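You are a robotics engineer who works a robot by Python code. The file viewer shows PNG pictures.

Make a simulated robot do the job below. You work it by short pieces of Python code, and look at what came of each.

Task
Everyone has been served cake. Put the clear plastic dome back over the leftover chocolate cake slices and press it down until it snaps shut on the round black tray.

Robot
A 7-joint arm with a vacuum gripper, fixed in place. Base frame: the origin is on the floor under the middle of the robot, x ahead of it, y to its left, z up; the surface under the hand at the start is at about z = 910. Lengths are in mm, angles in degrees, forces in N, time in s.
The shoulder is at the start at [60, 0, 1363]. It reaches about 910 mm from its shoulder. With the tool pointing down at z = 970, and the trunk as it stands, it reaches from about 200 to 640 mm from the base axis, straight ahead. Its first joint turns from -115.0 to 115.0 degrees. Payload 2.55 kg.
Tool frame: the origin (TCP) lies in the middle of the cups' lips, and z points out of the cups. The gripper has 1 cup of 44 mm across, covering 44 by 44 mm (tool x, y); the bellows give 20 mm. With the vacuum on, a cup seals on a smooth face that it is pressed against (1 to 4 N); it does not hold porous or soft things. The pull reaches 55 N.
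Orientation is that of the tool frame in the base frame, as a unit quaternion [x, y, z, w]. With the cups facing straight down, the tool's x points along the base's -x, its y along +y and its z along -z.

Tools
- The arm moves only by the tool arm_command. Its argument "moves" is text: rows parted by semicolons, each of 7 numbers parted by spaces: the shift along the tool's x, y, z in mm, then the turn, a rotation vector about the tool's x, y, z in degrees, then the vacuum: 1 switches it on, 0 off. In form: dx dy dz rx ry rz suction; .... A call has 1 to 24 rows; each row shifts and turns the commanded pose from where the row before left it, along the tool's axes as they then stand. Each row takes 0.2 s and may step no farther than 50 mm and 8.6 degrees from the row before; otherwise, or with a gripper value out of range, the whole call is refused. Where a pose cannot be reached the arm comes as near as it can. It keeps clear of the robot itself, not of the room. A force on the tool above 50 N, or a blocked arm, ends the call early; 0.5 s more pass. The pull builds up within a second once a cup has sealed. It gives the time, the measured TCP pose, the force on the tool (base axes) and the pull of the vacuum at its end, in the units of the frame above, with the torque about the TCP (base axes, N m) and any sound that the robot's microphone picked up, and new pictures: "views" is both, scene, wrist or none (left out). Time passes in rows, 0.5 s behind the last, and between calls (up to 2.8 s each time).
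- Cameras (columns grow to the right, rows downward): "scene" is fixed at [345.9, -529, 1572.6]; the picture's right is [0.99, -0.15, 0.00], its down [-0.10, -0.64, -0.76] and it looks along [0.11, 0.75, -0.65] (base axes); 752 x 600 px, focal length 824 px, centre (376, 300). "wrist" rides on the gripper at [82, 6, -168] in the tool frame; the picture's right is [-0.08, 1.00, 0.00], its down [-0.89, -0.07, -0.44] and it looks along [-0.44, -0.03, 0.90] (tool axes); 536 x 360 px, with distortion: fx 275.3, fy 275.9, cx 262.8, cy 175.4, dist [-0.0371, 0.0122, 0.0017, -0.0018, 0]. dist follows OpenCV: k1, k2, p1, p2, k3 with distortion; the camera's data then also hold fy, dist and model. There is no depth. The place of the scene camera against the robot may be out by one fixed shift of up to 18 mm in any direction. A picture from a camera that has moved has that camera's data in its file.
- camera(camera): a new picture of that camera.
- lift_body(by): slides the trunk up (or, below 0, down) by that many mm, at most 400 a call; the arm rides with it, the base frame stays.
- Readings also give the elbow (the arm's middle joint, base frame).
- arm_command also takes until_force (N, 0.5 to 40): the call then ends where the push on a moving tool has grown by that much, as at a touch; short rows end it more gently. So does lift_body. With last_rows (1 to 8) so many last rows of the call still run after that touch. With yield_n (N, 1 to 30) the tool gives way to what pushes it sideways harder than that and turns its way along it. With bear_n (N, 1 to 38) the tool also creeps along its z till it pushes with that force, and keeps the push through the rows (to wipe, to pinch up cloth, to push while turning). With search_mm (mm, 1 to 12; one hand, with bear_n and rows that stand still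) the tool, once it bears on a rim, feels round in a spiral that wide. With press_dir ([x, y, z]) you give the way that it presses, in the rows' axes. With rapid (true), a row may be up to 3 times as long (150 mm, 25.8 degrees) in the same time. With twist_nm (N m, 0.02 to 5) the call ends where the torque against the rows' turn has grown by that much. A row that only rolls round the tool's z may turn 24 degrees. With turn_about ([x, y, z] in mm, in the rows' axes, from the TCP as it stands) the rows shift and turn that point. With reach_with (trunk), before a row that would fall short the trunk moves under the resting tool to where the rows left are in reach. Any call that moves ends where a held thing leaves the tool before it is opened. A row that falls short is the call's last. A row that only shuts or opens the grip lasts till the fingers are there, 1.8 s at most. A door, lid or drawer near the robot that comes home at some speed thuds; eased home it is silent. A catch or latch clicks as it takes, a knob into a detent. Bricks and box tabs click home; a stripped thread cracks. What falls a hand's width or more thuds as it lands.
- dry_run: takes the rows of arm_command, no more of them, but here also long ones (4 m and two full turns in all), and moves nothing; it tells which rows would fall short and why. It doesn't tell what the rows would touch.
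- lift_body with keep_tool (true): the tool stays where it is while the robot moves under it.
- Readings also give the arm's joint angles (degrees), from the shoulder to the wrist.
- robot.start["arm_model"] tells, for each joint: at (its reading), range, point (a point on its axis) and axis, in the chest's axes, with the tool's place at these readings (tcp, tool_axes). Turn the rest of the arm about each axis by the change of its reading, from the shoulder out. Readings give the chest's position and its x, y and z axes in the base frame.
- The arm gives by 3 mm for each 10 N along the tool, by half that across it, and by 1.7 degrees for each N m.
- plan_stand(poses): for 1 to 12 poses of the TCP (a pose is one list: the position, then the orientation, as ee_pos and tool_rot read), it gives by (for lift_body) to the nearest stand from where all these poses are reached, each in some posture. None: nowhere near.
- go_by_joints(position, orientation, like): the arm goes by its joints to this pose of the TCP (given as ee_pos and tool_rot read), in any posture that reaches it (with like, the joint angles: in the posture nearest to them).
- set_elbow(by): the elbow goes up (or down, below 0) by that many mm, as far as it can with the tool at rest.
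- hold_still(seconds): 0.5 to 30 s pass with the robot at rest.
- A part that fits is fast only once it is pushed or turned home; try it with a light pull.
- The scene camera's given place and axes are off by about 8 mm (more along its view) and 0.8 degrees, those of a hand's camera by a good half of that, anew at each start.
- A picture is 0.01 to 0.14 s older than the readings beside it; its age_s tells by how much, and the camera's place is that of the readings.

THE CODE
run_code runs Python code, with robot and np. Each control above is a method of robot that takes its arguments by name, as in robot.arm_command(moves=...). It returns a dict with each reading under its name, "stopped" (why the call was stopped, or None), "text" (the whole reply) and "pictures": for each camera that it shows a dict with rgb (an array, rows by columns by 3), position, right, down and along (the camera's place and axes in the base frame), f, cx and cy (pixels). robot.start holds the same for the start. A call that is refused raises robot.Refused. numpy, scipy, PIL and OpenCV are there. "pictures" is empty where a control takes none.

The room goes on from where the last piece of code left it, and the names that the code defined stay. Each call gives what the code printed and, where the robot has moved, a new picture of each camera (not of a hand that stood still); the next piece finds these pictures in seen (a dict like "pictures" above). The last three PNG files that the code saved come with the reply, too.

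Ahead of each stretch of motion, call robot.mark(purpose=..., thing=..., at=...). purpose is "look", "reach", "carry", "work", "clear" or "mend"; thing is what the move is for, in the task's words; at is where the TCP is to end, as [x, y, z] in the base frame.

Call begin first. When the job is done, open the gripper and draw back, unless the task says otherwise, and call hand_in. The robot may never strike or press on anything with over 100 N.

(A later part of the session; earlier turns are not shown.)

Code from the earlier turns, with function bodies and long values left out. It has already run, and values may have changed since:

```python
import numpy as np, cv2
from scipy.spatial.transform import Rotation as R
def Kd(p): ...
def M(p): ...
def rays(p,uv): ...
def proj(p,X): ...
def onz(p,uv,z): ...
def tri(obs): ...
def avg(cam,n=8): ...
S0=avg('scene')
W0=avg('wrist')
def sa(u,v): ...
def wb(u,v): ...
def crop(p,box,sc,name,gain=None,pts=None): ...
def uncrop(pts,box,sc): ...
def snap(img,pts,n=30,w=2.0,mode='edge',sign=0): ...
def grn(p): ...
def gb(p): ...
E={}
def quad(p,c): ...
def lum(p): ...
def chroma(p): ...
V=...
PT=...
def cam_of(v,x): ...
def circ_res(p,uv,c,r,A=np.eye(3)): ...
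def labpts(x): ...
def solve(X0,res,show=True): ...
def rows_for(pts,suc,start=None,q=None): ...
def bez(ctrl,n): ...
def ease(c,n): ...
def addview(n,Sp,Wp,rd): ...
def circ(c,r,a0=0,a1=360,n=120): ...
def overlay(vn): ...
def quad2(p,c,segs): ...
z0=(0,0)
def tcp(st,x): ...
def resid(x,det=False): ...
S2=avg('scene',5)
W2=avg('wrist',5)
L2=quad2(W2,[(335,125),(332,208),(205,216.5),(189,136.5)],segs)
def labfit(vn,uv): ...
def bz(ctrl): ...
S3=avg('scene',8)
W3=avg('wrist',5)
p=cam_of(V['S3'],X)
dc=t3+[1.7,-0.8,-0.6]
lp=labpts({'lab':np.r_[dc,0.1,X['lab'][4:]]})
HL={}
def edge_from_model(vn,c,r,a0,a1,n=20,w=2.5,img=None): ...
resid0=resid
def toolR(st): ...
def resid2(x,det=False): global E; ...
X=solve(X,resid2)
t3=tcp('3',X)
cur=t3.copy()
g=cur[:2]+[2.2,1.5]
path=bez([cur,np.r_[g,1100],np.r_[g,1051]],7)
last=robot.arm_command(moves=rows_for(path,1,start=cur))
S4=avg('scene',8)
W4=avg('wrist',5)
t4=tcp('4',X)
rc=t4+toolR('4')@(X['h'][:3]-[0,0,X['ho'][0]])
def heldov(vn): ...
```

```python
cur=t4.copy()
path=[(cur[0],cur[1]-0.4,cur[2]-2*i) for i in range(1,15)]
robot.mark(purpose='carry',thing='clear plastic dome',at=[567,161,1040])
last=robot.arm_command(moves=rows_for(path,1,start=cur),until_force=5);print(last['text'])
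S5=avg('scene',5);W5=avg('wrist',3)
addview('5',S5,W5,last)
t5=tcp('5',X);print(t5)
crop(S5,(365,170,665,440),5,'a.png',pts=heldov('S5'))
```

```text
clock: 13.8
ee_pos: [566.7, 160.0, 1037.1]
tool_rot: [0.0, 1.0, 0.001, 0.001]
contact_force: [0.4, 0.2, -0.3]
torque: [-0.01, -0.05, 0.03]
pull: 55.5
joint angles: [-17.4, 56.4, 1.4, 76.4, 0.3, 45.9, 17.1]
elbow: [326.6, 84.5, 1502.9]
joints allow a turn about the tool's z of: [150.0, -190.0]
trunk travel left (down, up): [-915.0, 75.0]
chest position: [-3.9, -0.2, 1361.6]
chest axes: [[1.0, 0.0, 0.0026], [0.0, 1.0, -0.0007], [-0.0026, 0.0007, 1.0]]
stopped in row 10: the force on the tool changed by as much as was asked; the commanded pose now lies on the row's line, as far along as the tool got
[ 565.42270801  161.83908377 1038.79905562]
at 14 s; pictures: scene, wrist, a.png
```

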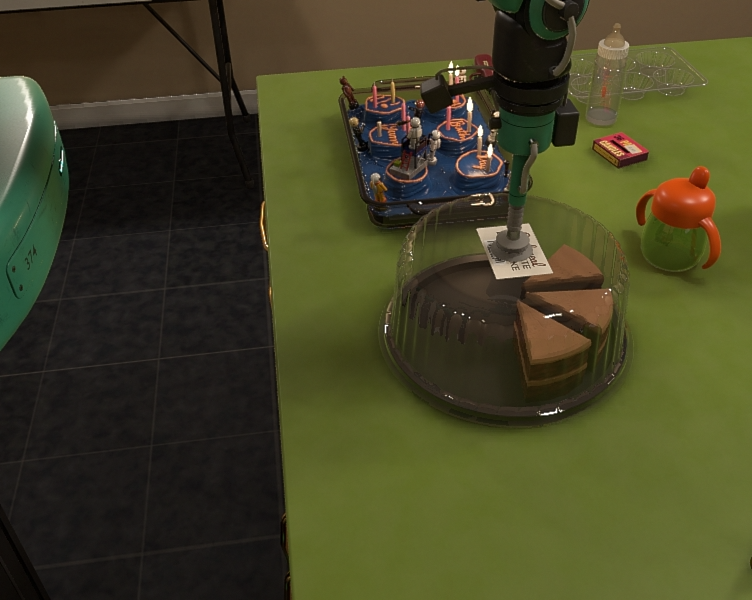

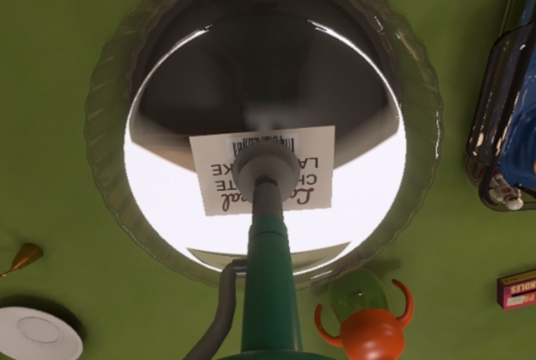

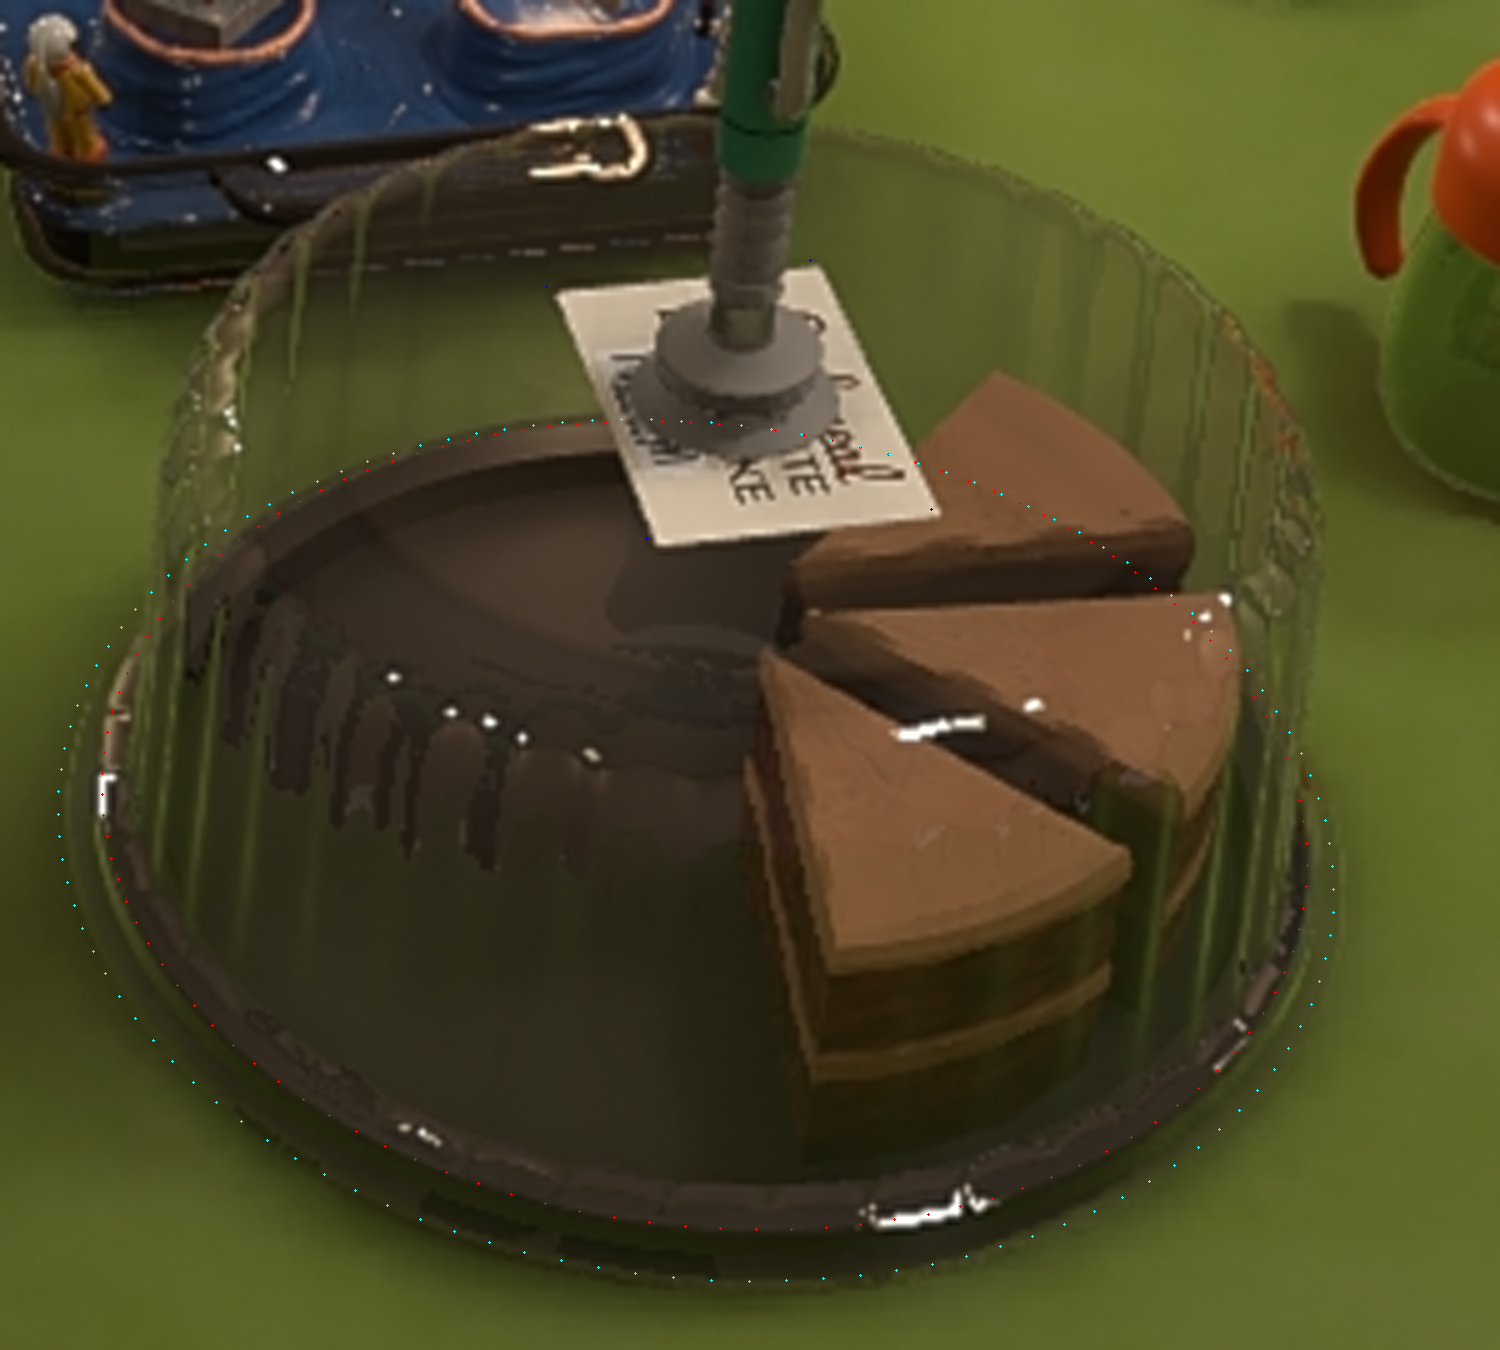

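```python
robot.mark(purpose='work',thing='clear plastic dome',at=[567,161,1032])
last=robot.arm_command(moves='; '.join(['0 0 1.5 0 0 0 1']*20),until_force=28);print(last['text'])
S6=avg('scene',5);W6=avg('wrist',3)
addview('6',S6,W6,last)
t6=tcp('6',X);print(t6)
crop(S6,(365,170,665,440),5,'a.png',pts=heldov('S6'))
```

```text
clock: 17.5
ee_pos: [567.2, 163.1, 1029.4]
tool_rot: [0.0, 1.0, 0.001, 0.002]
contact_force: [1.2, -0.5, 2.1]
torque: [0.0, -0.04, 0.0]
pull: 55.0
joint angles: [-17.5, 57.4, 1.8, 75.3, 0.2, 45.5, 17.3]
elbow: [332.1, 84.8, 1496.6]
joints allow a turn about the tool's z of: [150.0, -190.0]
trunk travel left (down, up): [-915.0, 75.0]
chest position: [-3.5, -0.3, 1361.4]
chest axes: [[1.0, -0.0001, 0.0025], [0.0001, 1.0, -0.0006], [-0.0025, 0.0006, 1.0]]
heard: snap
stopped in row 16: the force on the tool changed by as much as was asked; the commanded pose now lies on the row's line, as far along as the tool got
[ 568.51133557  162.71831384 1029.33455189]
at 18 s; pictures: scene, wrist, a.png
```

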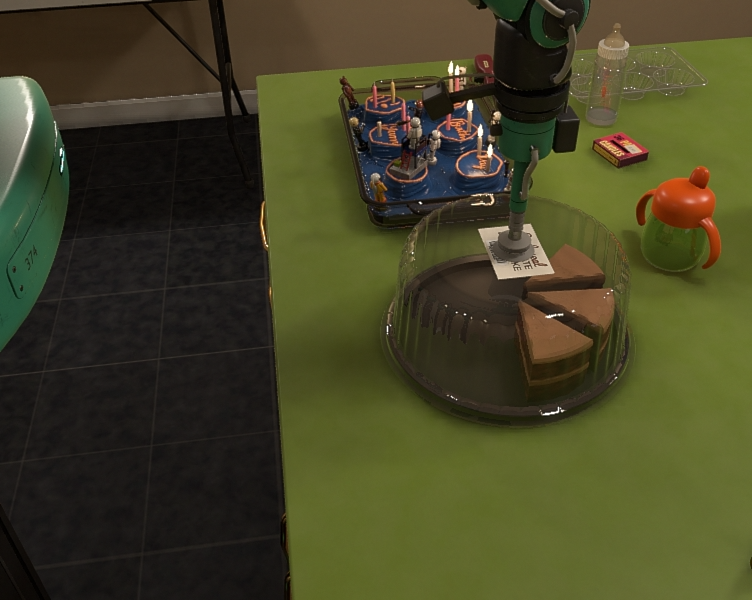

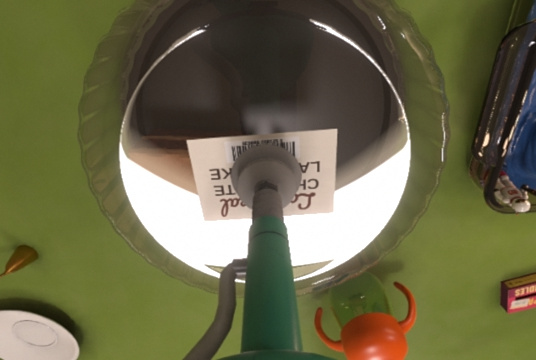

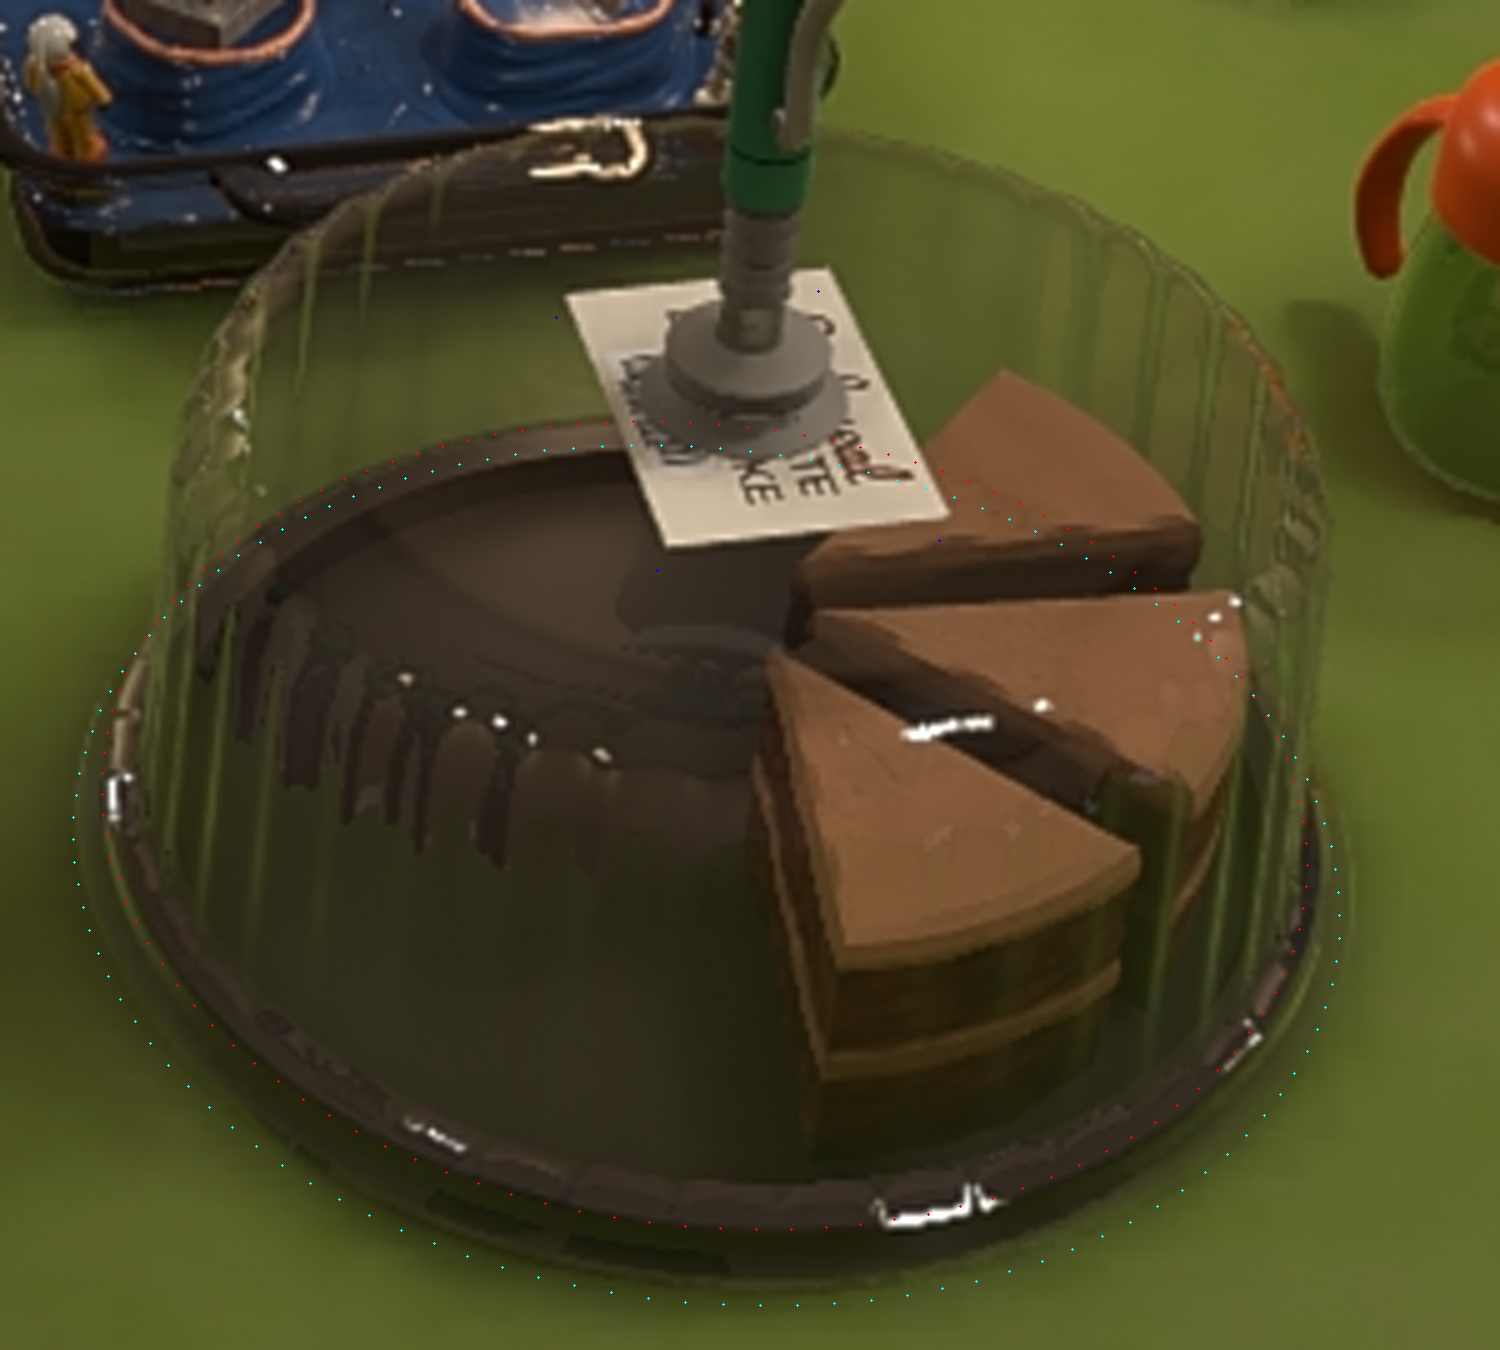

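```python
robot.mark(purpose='work',thing='clear plastic dome',at=[568,162,1041])
last=robot.arm_command(moves='; '.join(['0 0 -2.5 0 0 0 1']*3+['0 0 -1.5 0 0 0 1']*3+['0 0 0 0 0 0 1']*4));print(last['text'])
S7=avg('scene',5);W7=avg('wrist',3)
addview('7',S7,W7,last)
t7=tcp('7',X);print(t7)
crop(S7,(365,170,665,440),5,'a.png',pts=heldov('S7')[:1])
def shift(A,B,box):
    a=lum(A)[box[1]:box[3],box[0]:box[2]].astype(np.float32);b=lum(B).astype(np.float32)
    w=np.array([[1,0,box[0]],[0,1,box[1]]],np.float32)
    cc,w=cv2.findTransformECC(a,b,w,cv2.MOTION_TRANSLATION,(3,100,1e-6),None,1)
    return np.round(w[:,2]-box[:2],2),round(cc,3)
BX=dict(label=(492,268,520,284),cake=(518,345,596,385),cakefar=(550,240,590,262),trayfar=(440,255,478,280),sippy=(650,165,715,225))
for k,b in BX.items(): print(k,shift(S6,S7,b))
```

```text
clock: 19.7
ee_pos: [567.3, 162.0, 1039.3]
tool_rot: [-0.001, 1.0, 0.002, -0.003]
contact_force: [-0.3, 0.6, -3.8]
mean force: [0.14, -0.27, -4.14]
torque: [0.08, 0.18, 0.03]
pull: 55.0
joint angles: [-17.3, 56.2, 1.6, 75.9, 0.6, 46.6, 16.9]
elbow: [329.4, 84.2, 1501.6]
joints allow a turn about the tool's z of: [150.0, -190.0]
trunk travel left (down, up): [-915.0, 75.0]
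chest position: [-3.8, 1.4, 1363.7]
chest axes: [[1.0, 0.0, 0.0021], [0.0, 1.0, -0.0007], [-0.0021, 0.0007, 1.0]]
[ 567.17476386  162.89419641 1039.77097899]
label (array([-1.3 , -5.72]), 0.992)
cake (array([-5.5 , -5.09]), 0.988)
cakefar (array([-2.58, -5.55]), 0.835)
Traceback (most recent call last):
  File "code17", line 14, in <module>
    for k,b in BX.items(): print(k,shift(S6,S7,b))
                                   ~~~~~^^^^^^^^^
  File "code17", line 11, in shift
    cc,w=cv2.findTransformECC(a,b,w,cv2.MOTION_TRANSLATION,(3,100,1e-6),None,1)
         ~~~~~~~~~~~~~~~~~~~~^^^^^^^^^^^^^^^^^^^^^^^^^^^^^^^^^^^^^^^^^^^^^^^^^^
cv2.error: OpenCV(4.12.0) /io/opencv/modules/video/src/ecc.cpp:589: error: (-7:Iterations do not converge) The algorithm stopped before its convergence. The correlation is going to be minimized. Images may be uncorrelated or non-overlapped in function 'findTransformECC'
at 20 s; pictures: scene, wrist, a.png
```

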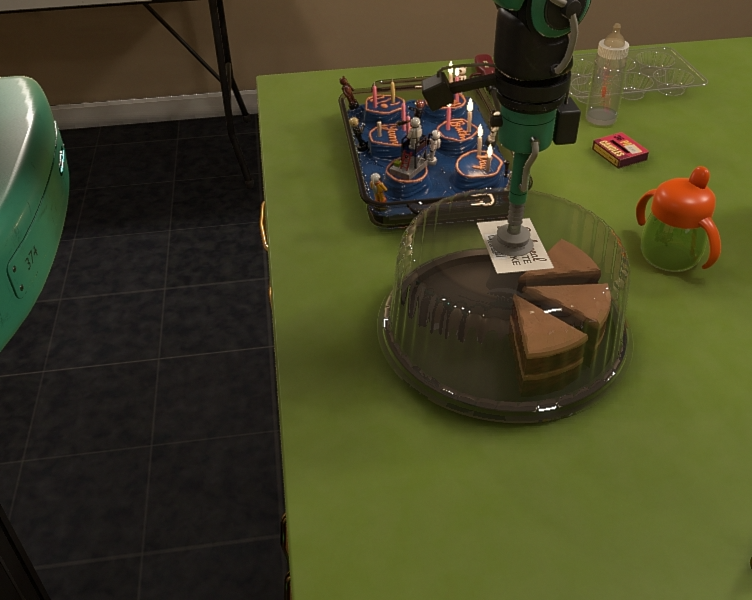

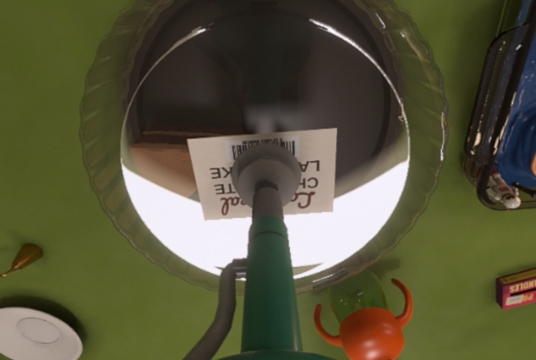

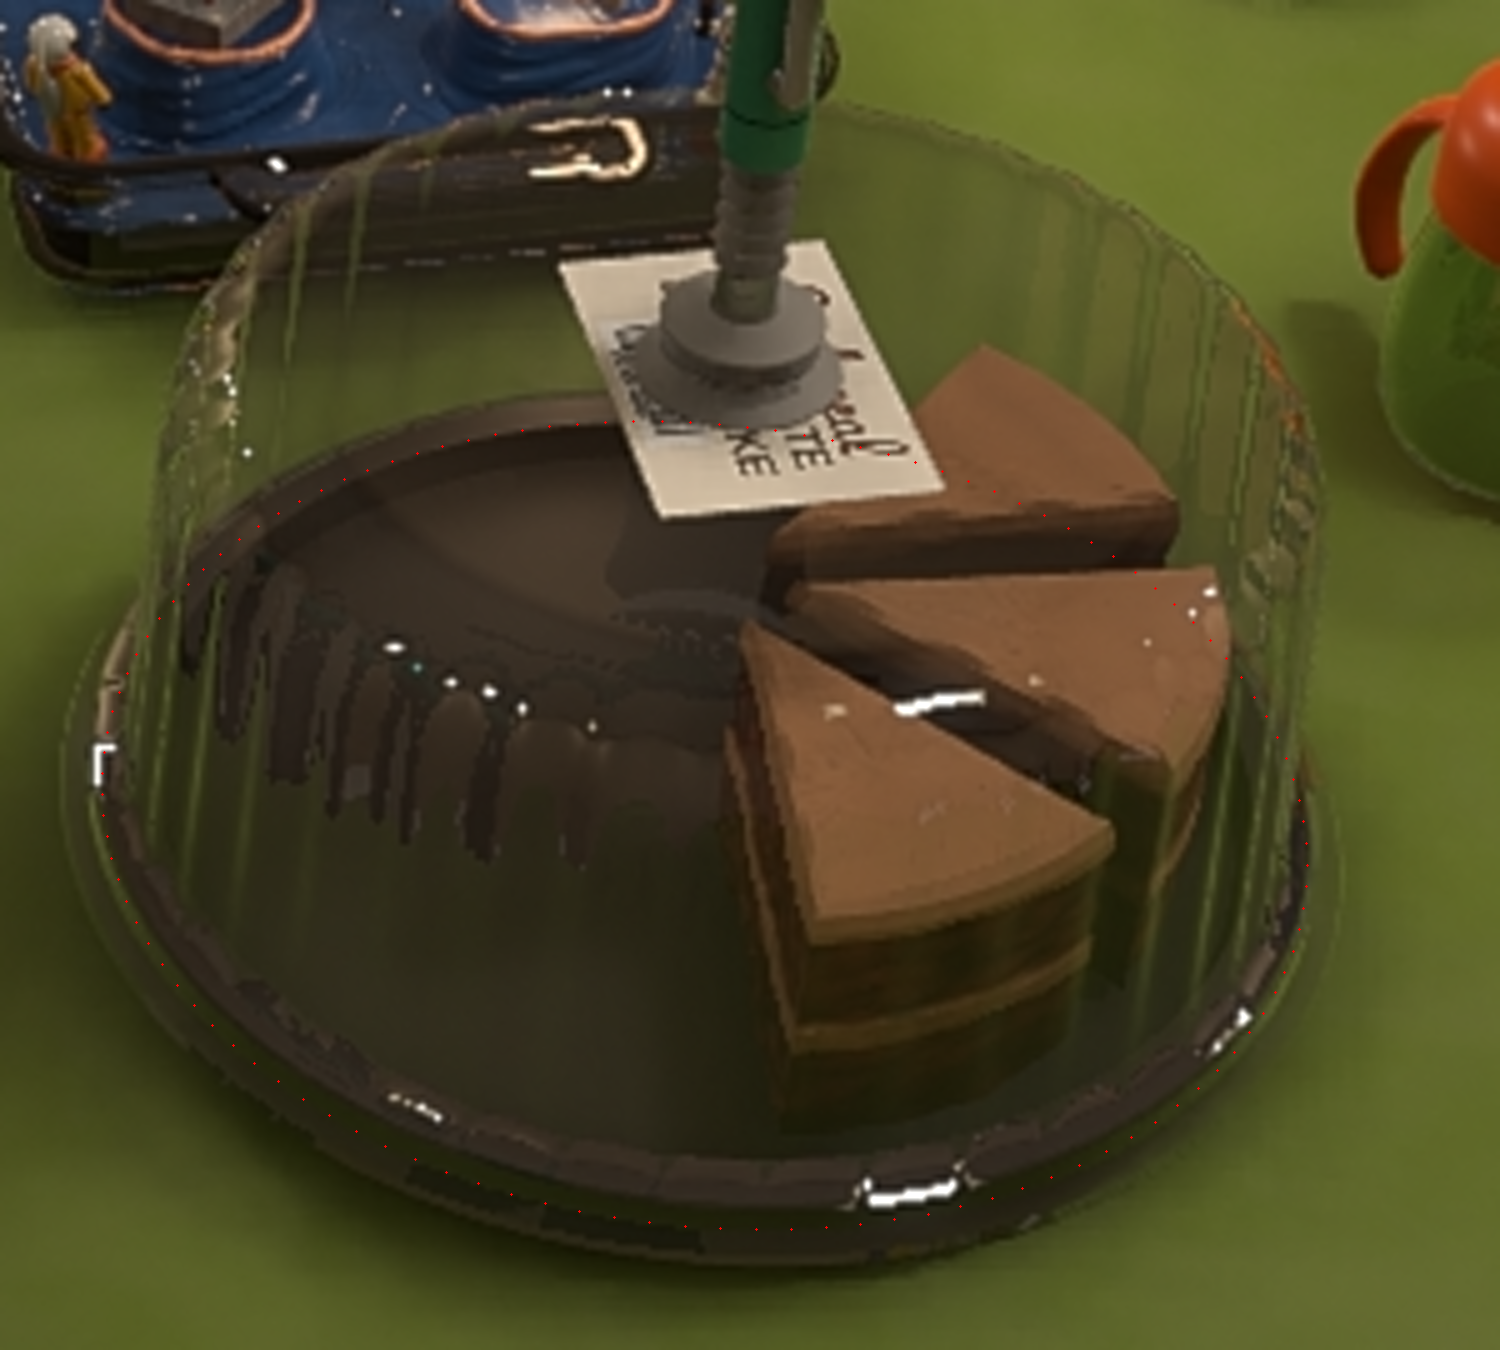

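```python
robot.mark(purpose='work',thing='clear plastic dome',at=[567,162,1029])
last=robot.arm_command(moves='; '.join(['0 0 2 0 0 0 1']*3+['0 0 1 0 0 0 1']*12),until_force=5);print(last['text'])
```

```text
clock: 22.4
ee_pos: [567.2, 162.6, 1031.5]
tool_rot: [0.0, 1.0, 0.001, 0.001]
contact_force: [1.1, -0.9, -0.9]
torque: [0.0, -0.12, 0.0]
pull: 54.5
joint angles: [-17.5, 56.9, 2.0, 75.6, 0.1, 45.5, 17.4]
elbow: [329.9, 85.6, 1500.4]
joints allow a turn about the tool's z of: [150.0, -190.0]
trunk travel left (down, up): [-915.0, 75.0]
chest position: [-4.3, 1.2, 1363.6]
chest axes: [[1.0, -0.0001, 0.0025], [0.0001, 1.0, -0.0005], [-0.0025, 0.0005, 1.0]]
stopped in row 11: the force on the tool changed by as much as was asked; the commanded pose now lies on the row's line, as far along as the tool got
at 22 s; pictures: scene, wrist
```

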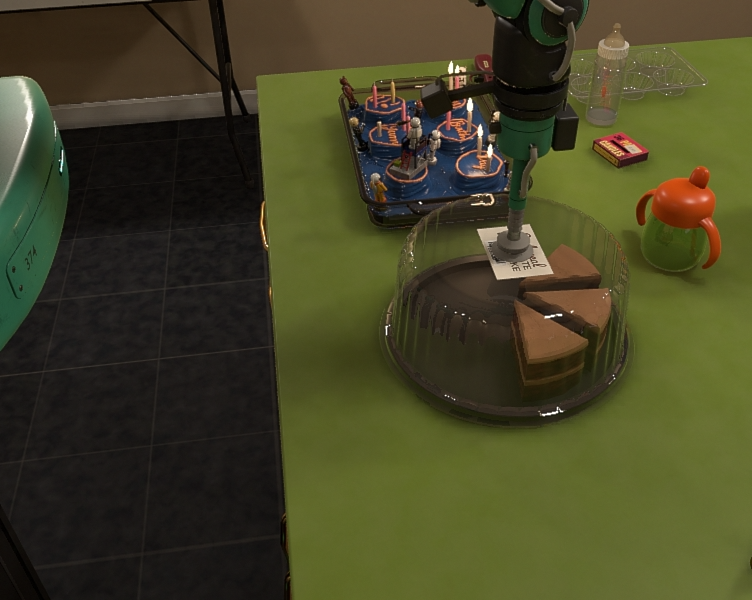

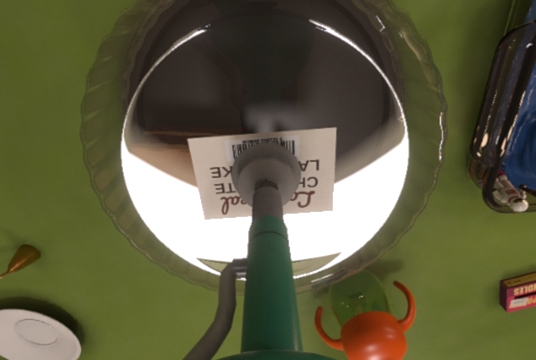

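```python
cur=np.array(last['ee_pos']);end=np.array([525,135,1160.])
path=bez([cur,cur+[0,0,85],end],8)
robot.mark(purpose='clear',thing='clear plastic dome',at=end.tolist())
last=robot.arm_command(moves='; '.join(['0 0 0 0 0 0 0']*3)+'; '+rows_for(path,0));print(last['text'])
S9=avg('scene',5);W9=avg('wrist',3)
addview('9',S9,W9,last)
crop(S9,(365,170,665,440),5,'a.png',pts=overlay('S9')[:1])
print(shift(S6,S9,BX['label']),shift(S0,S9,BX['sippy']))
```

```text
clock: 26.0
ee_pos: [523.1, 135.3, 1158.8]
tool_rot: [0.0, 1.0, 0.0, 0.001]
contact_force: [-1.3, -0.2, 0.0]
torque: [0.0, 0.02, 0.0]
pull: 0.1
joint angles: [-16.0, 34.2, 1.6, 92.1, 0.0, 51.9, 16.0]
elbow: [259.8, 61.1, 1601.6]
joints allow a turn about the tool's z of: [150.0, -180.0]
trunk travel left (down, up): [-915.0, 75.0]
chest position: [1.9, 2.4, 1362.8]
chest axes: [[1.0, 0.0, -0.001], [0.0, 1.0, -0.0016], [0.001, 0.0016, 1.0]]
(array([-1.34,  0.35]), 0.991) (array([-0.01, -0.01]), 0.999)
at 26 s; pictures: scene, wrist, a.png
```

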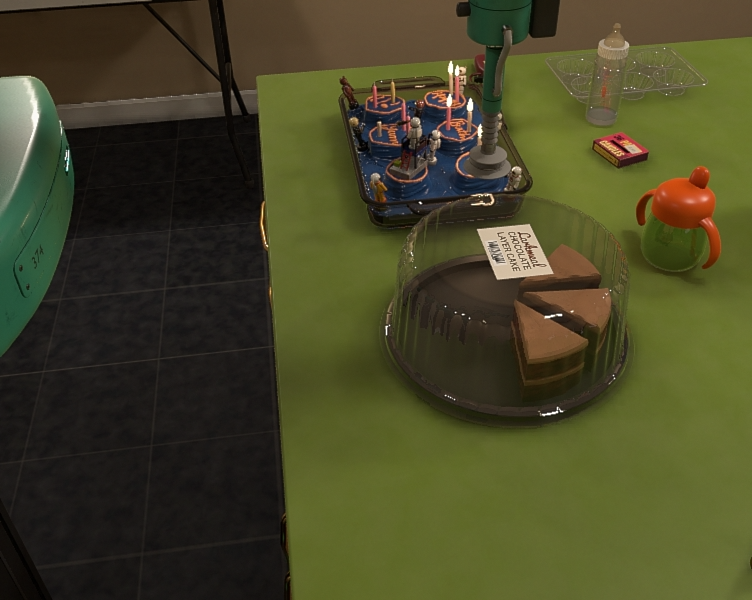

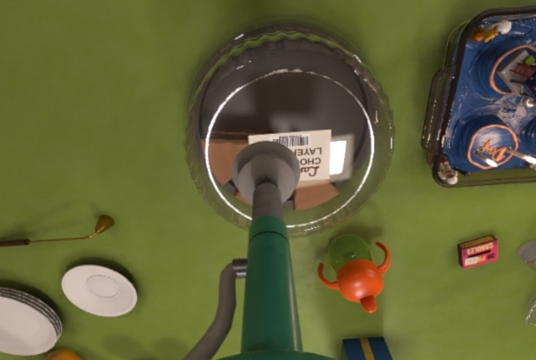

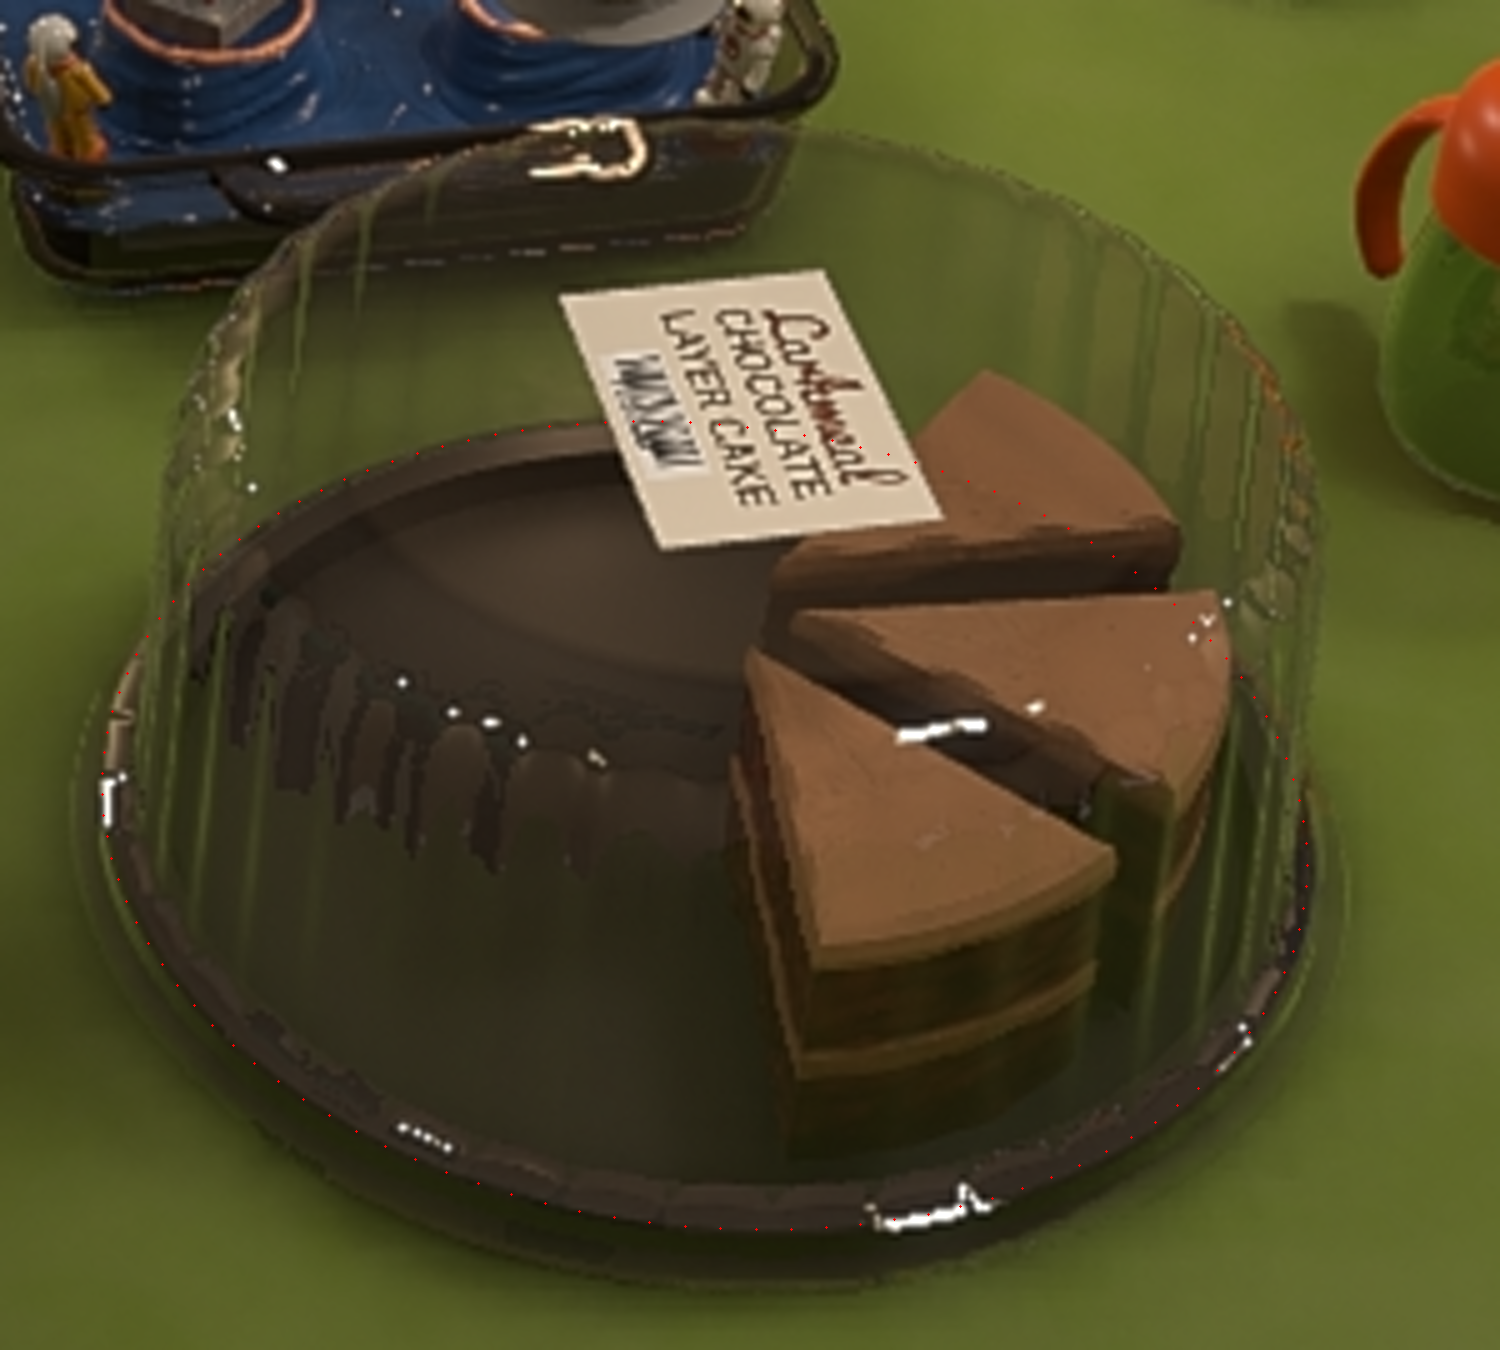

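Request:
hand_in()

```text
Handed in.
```

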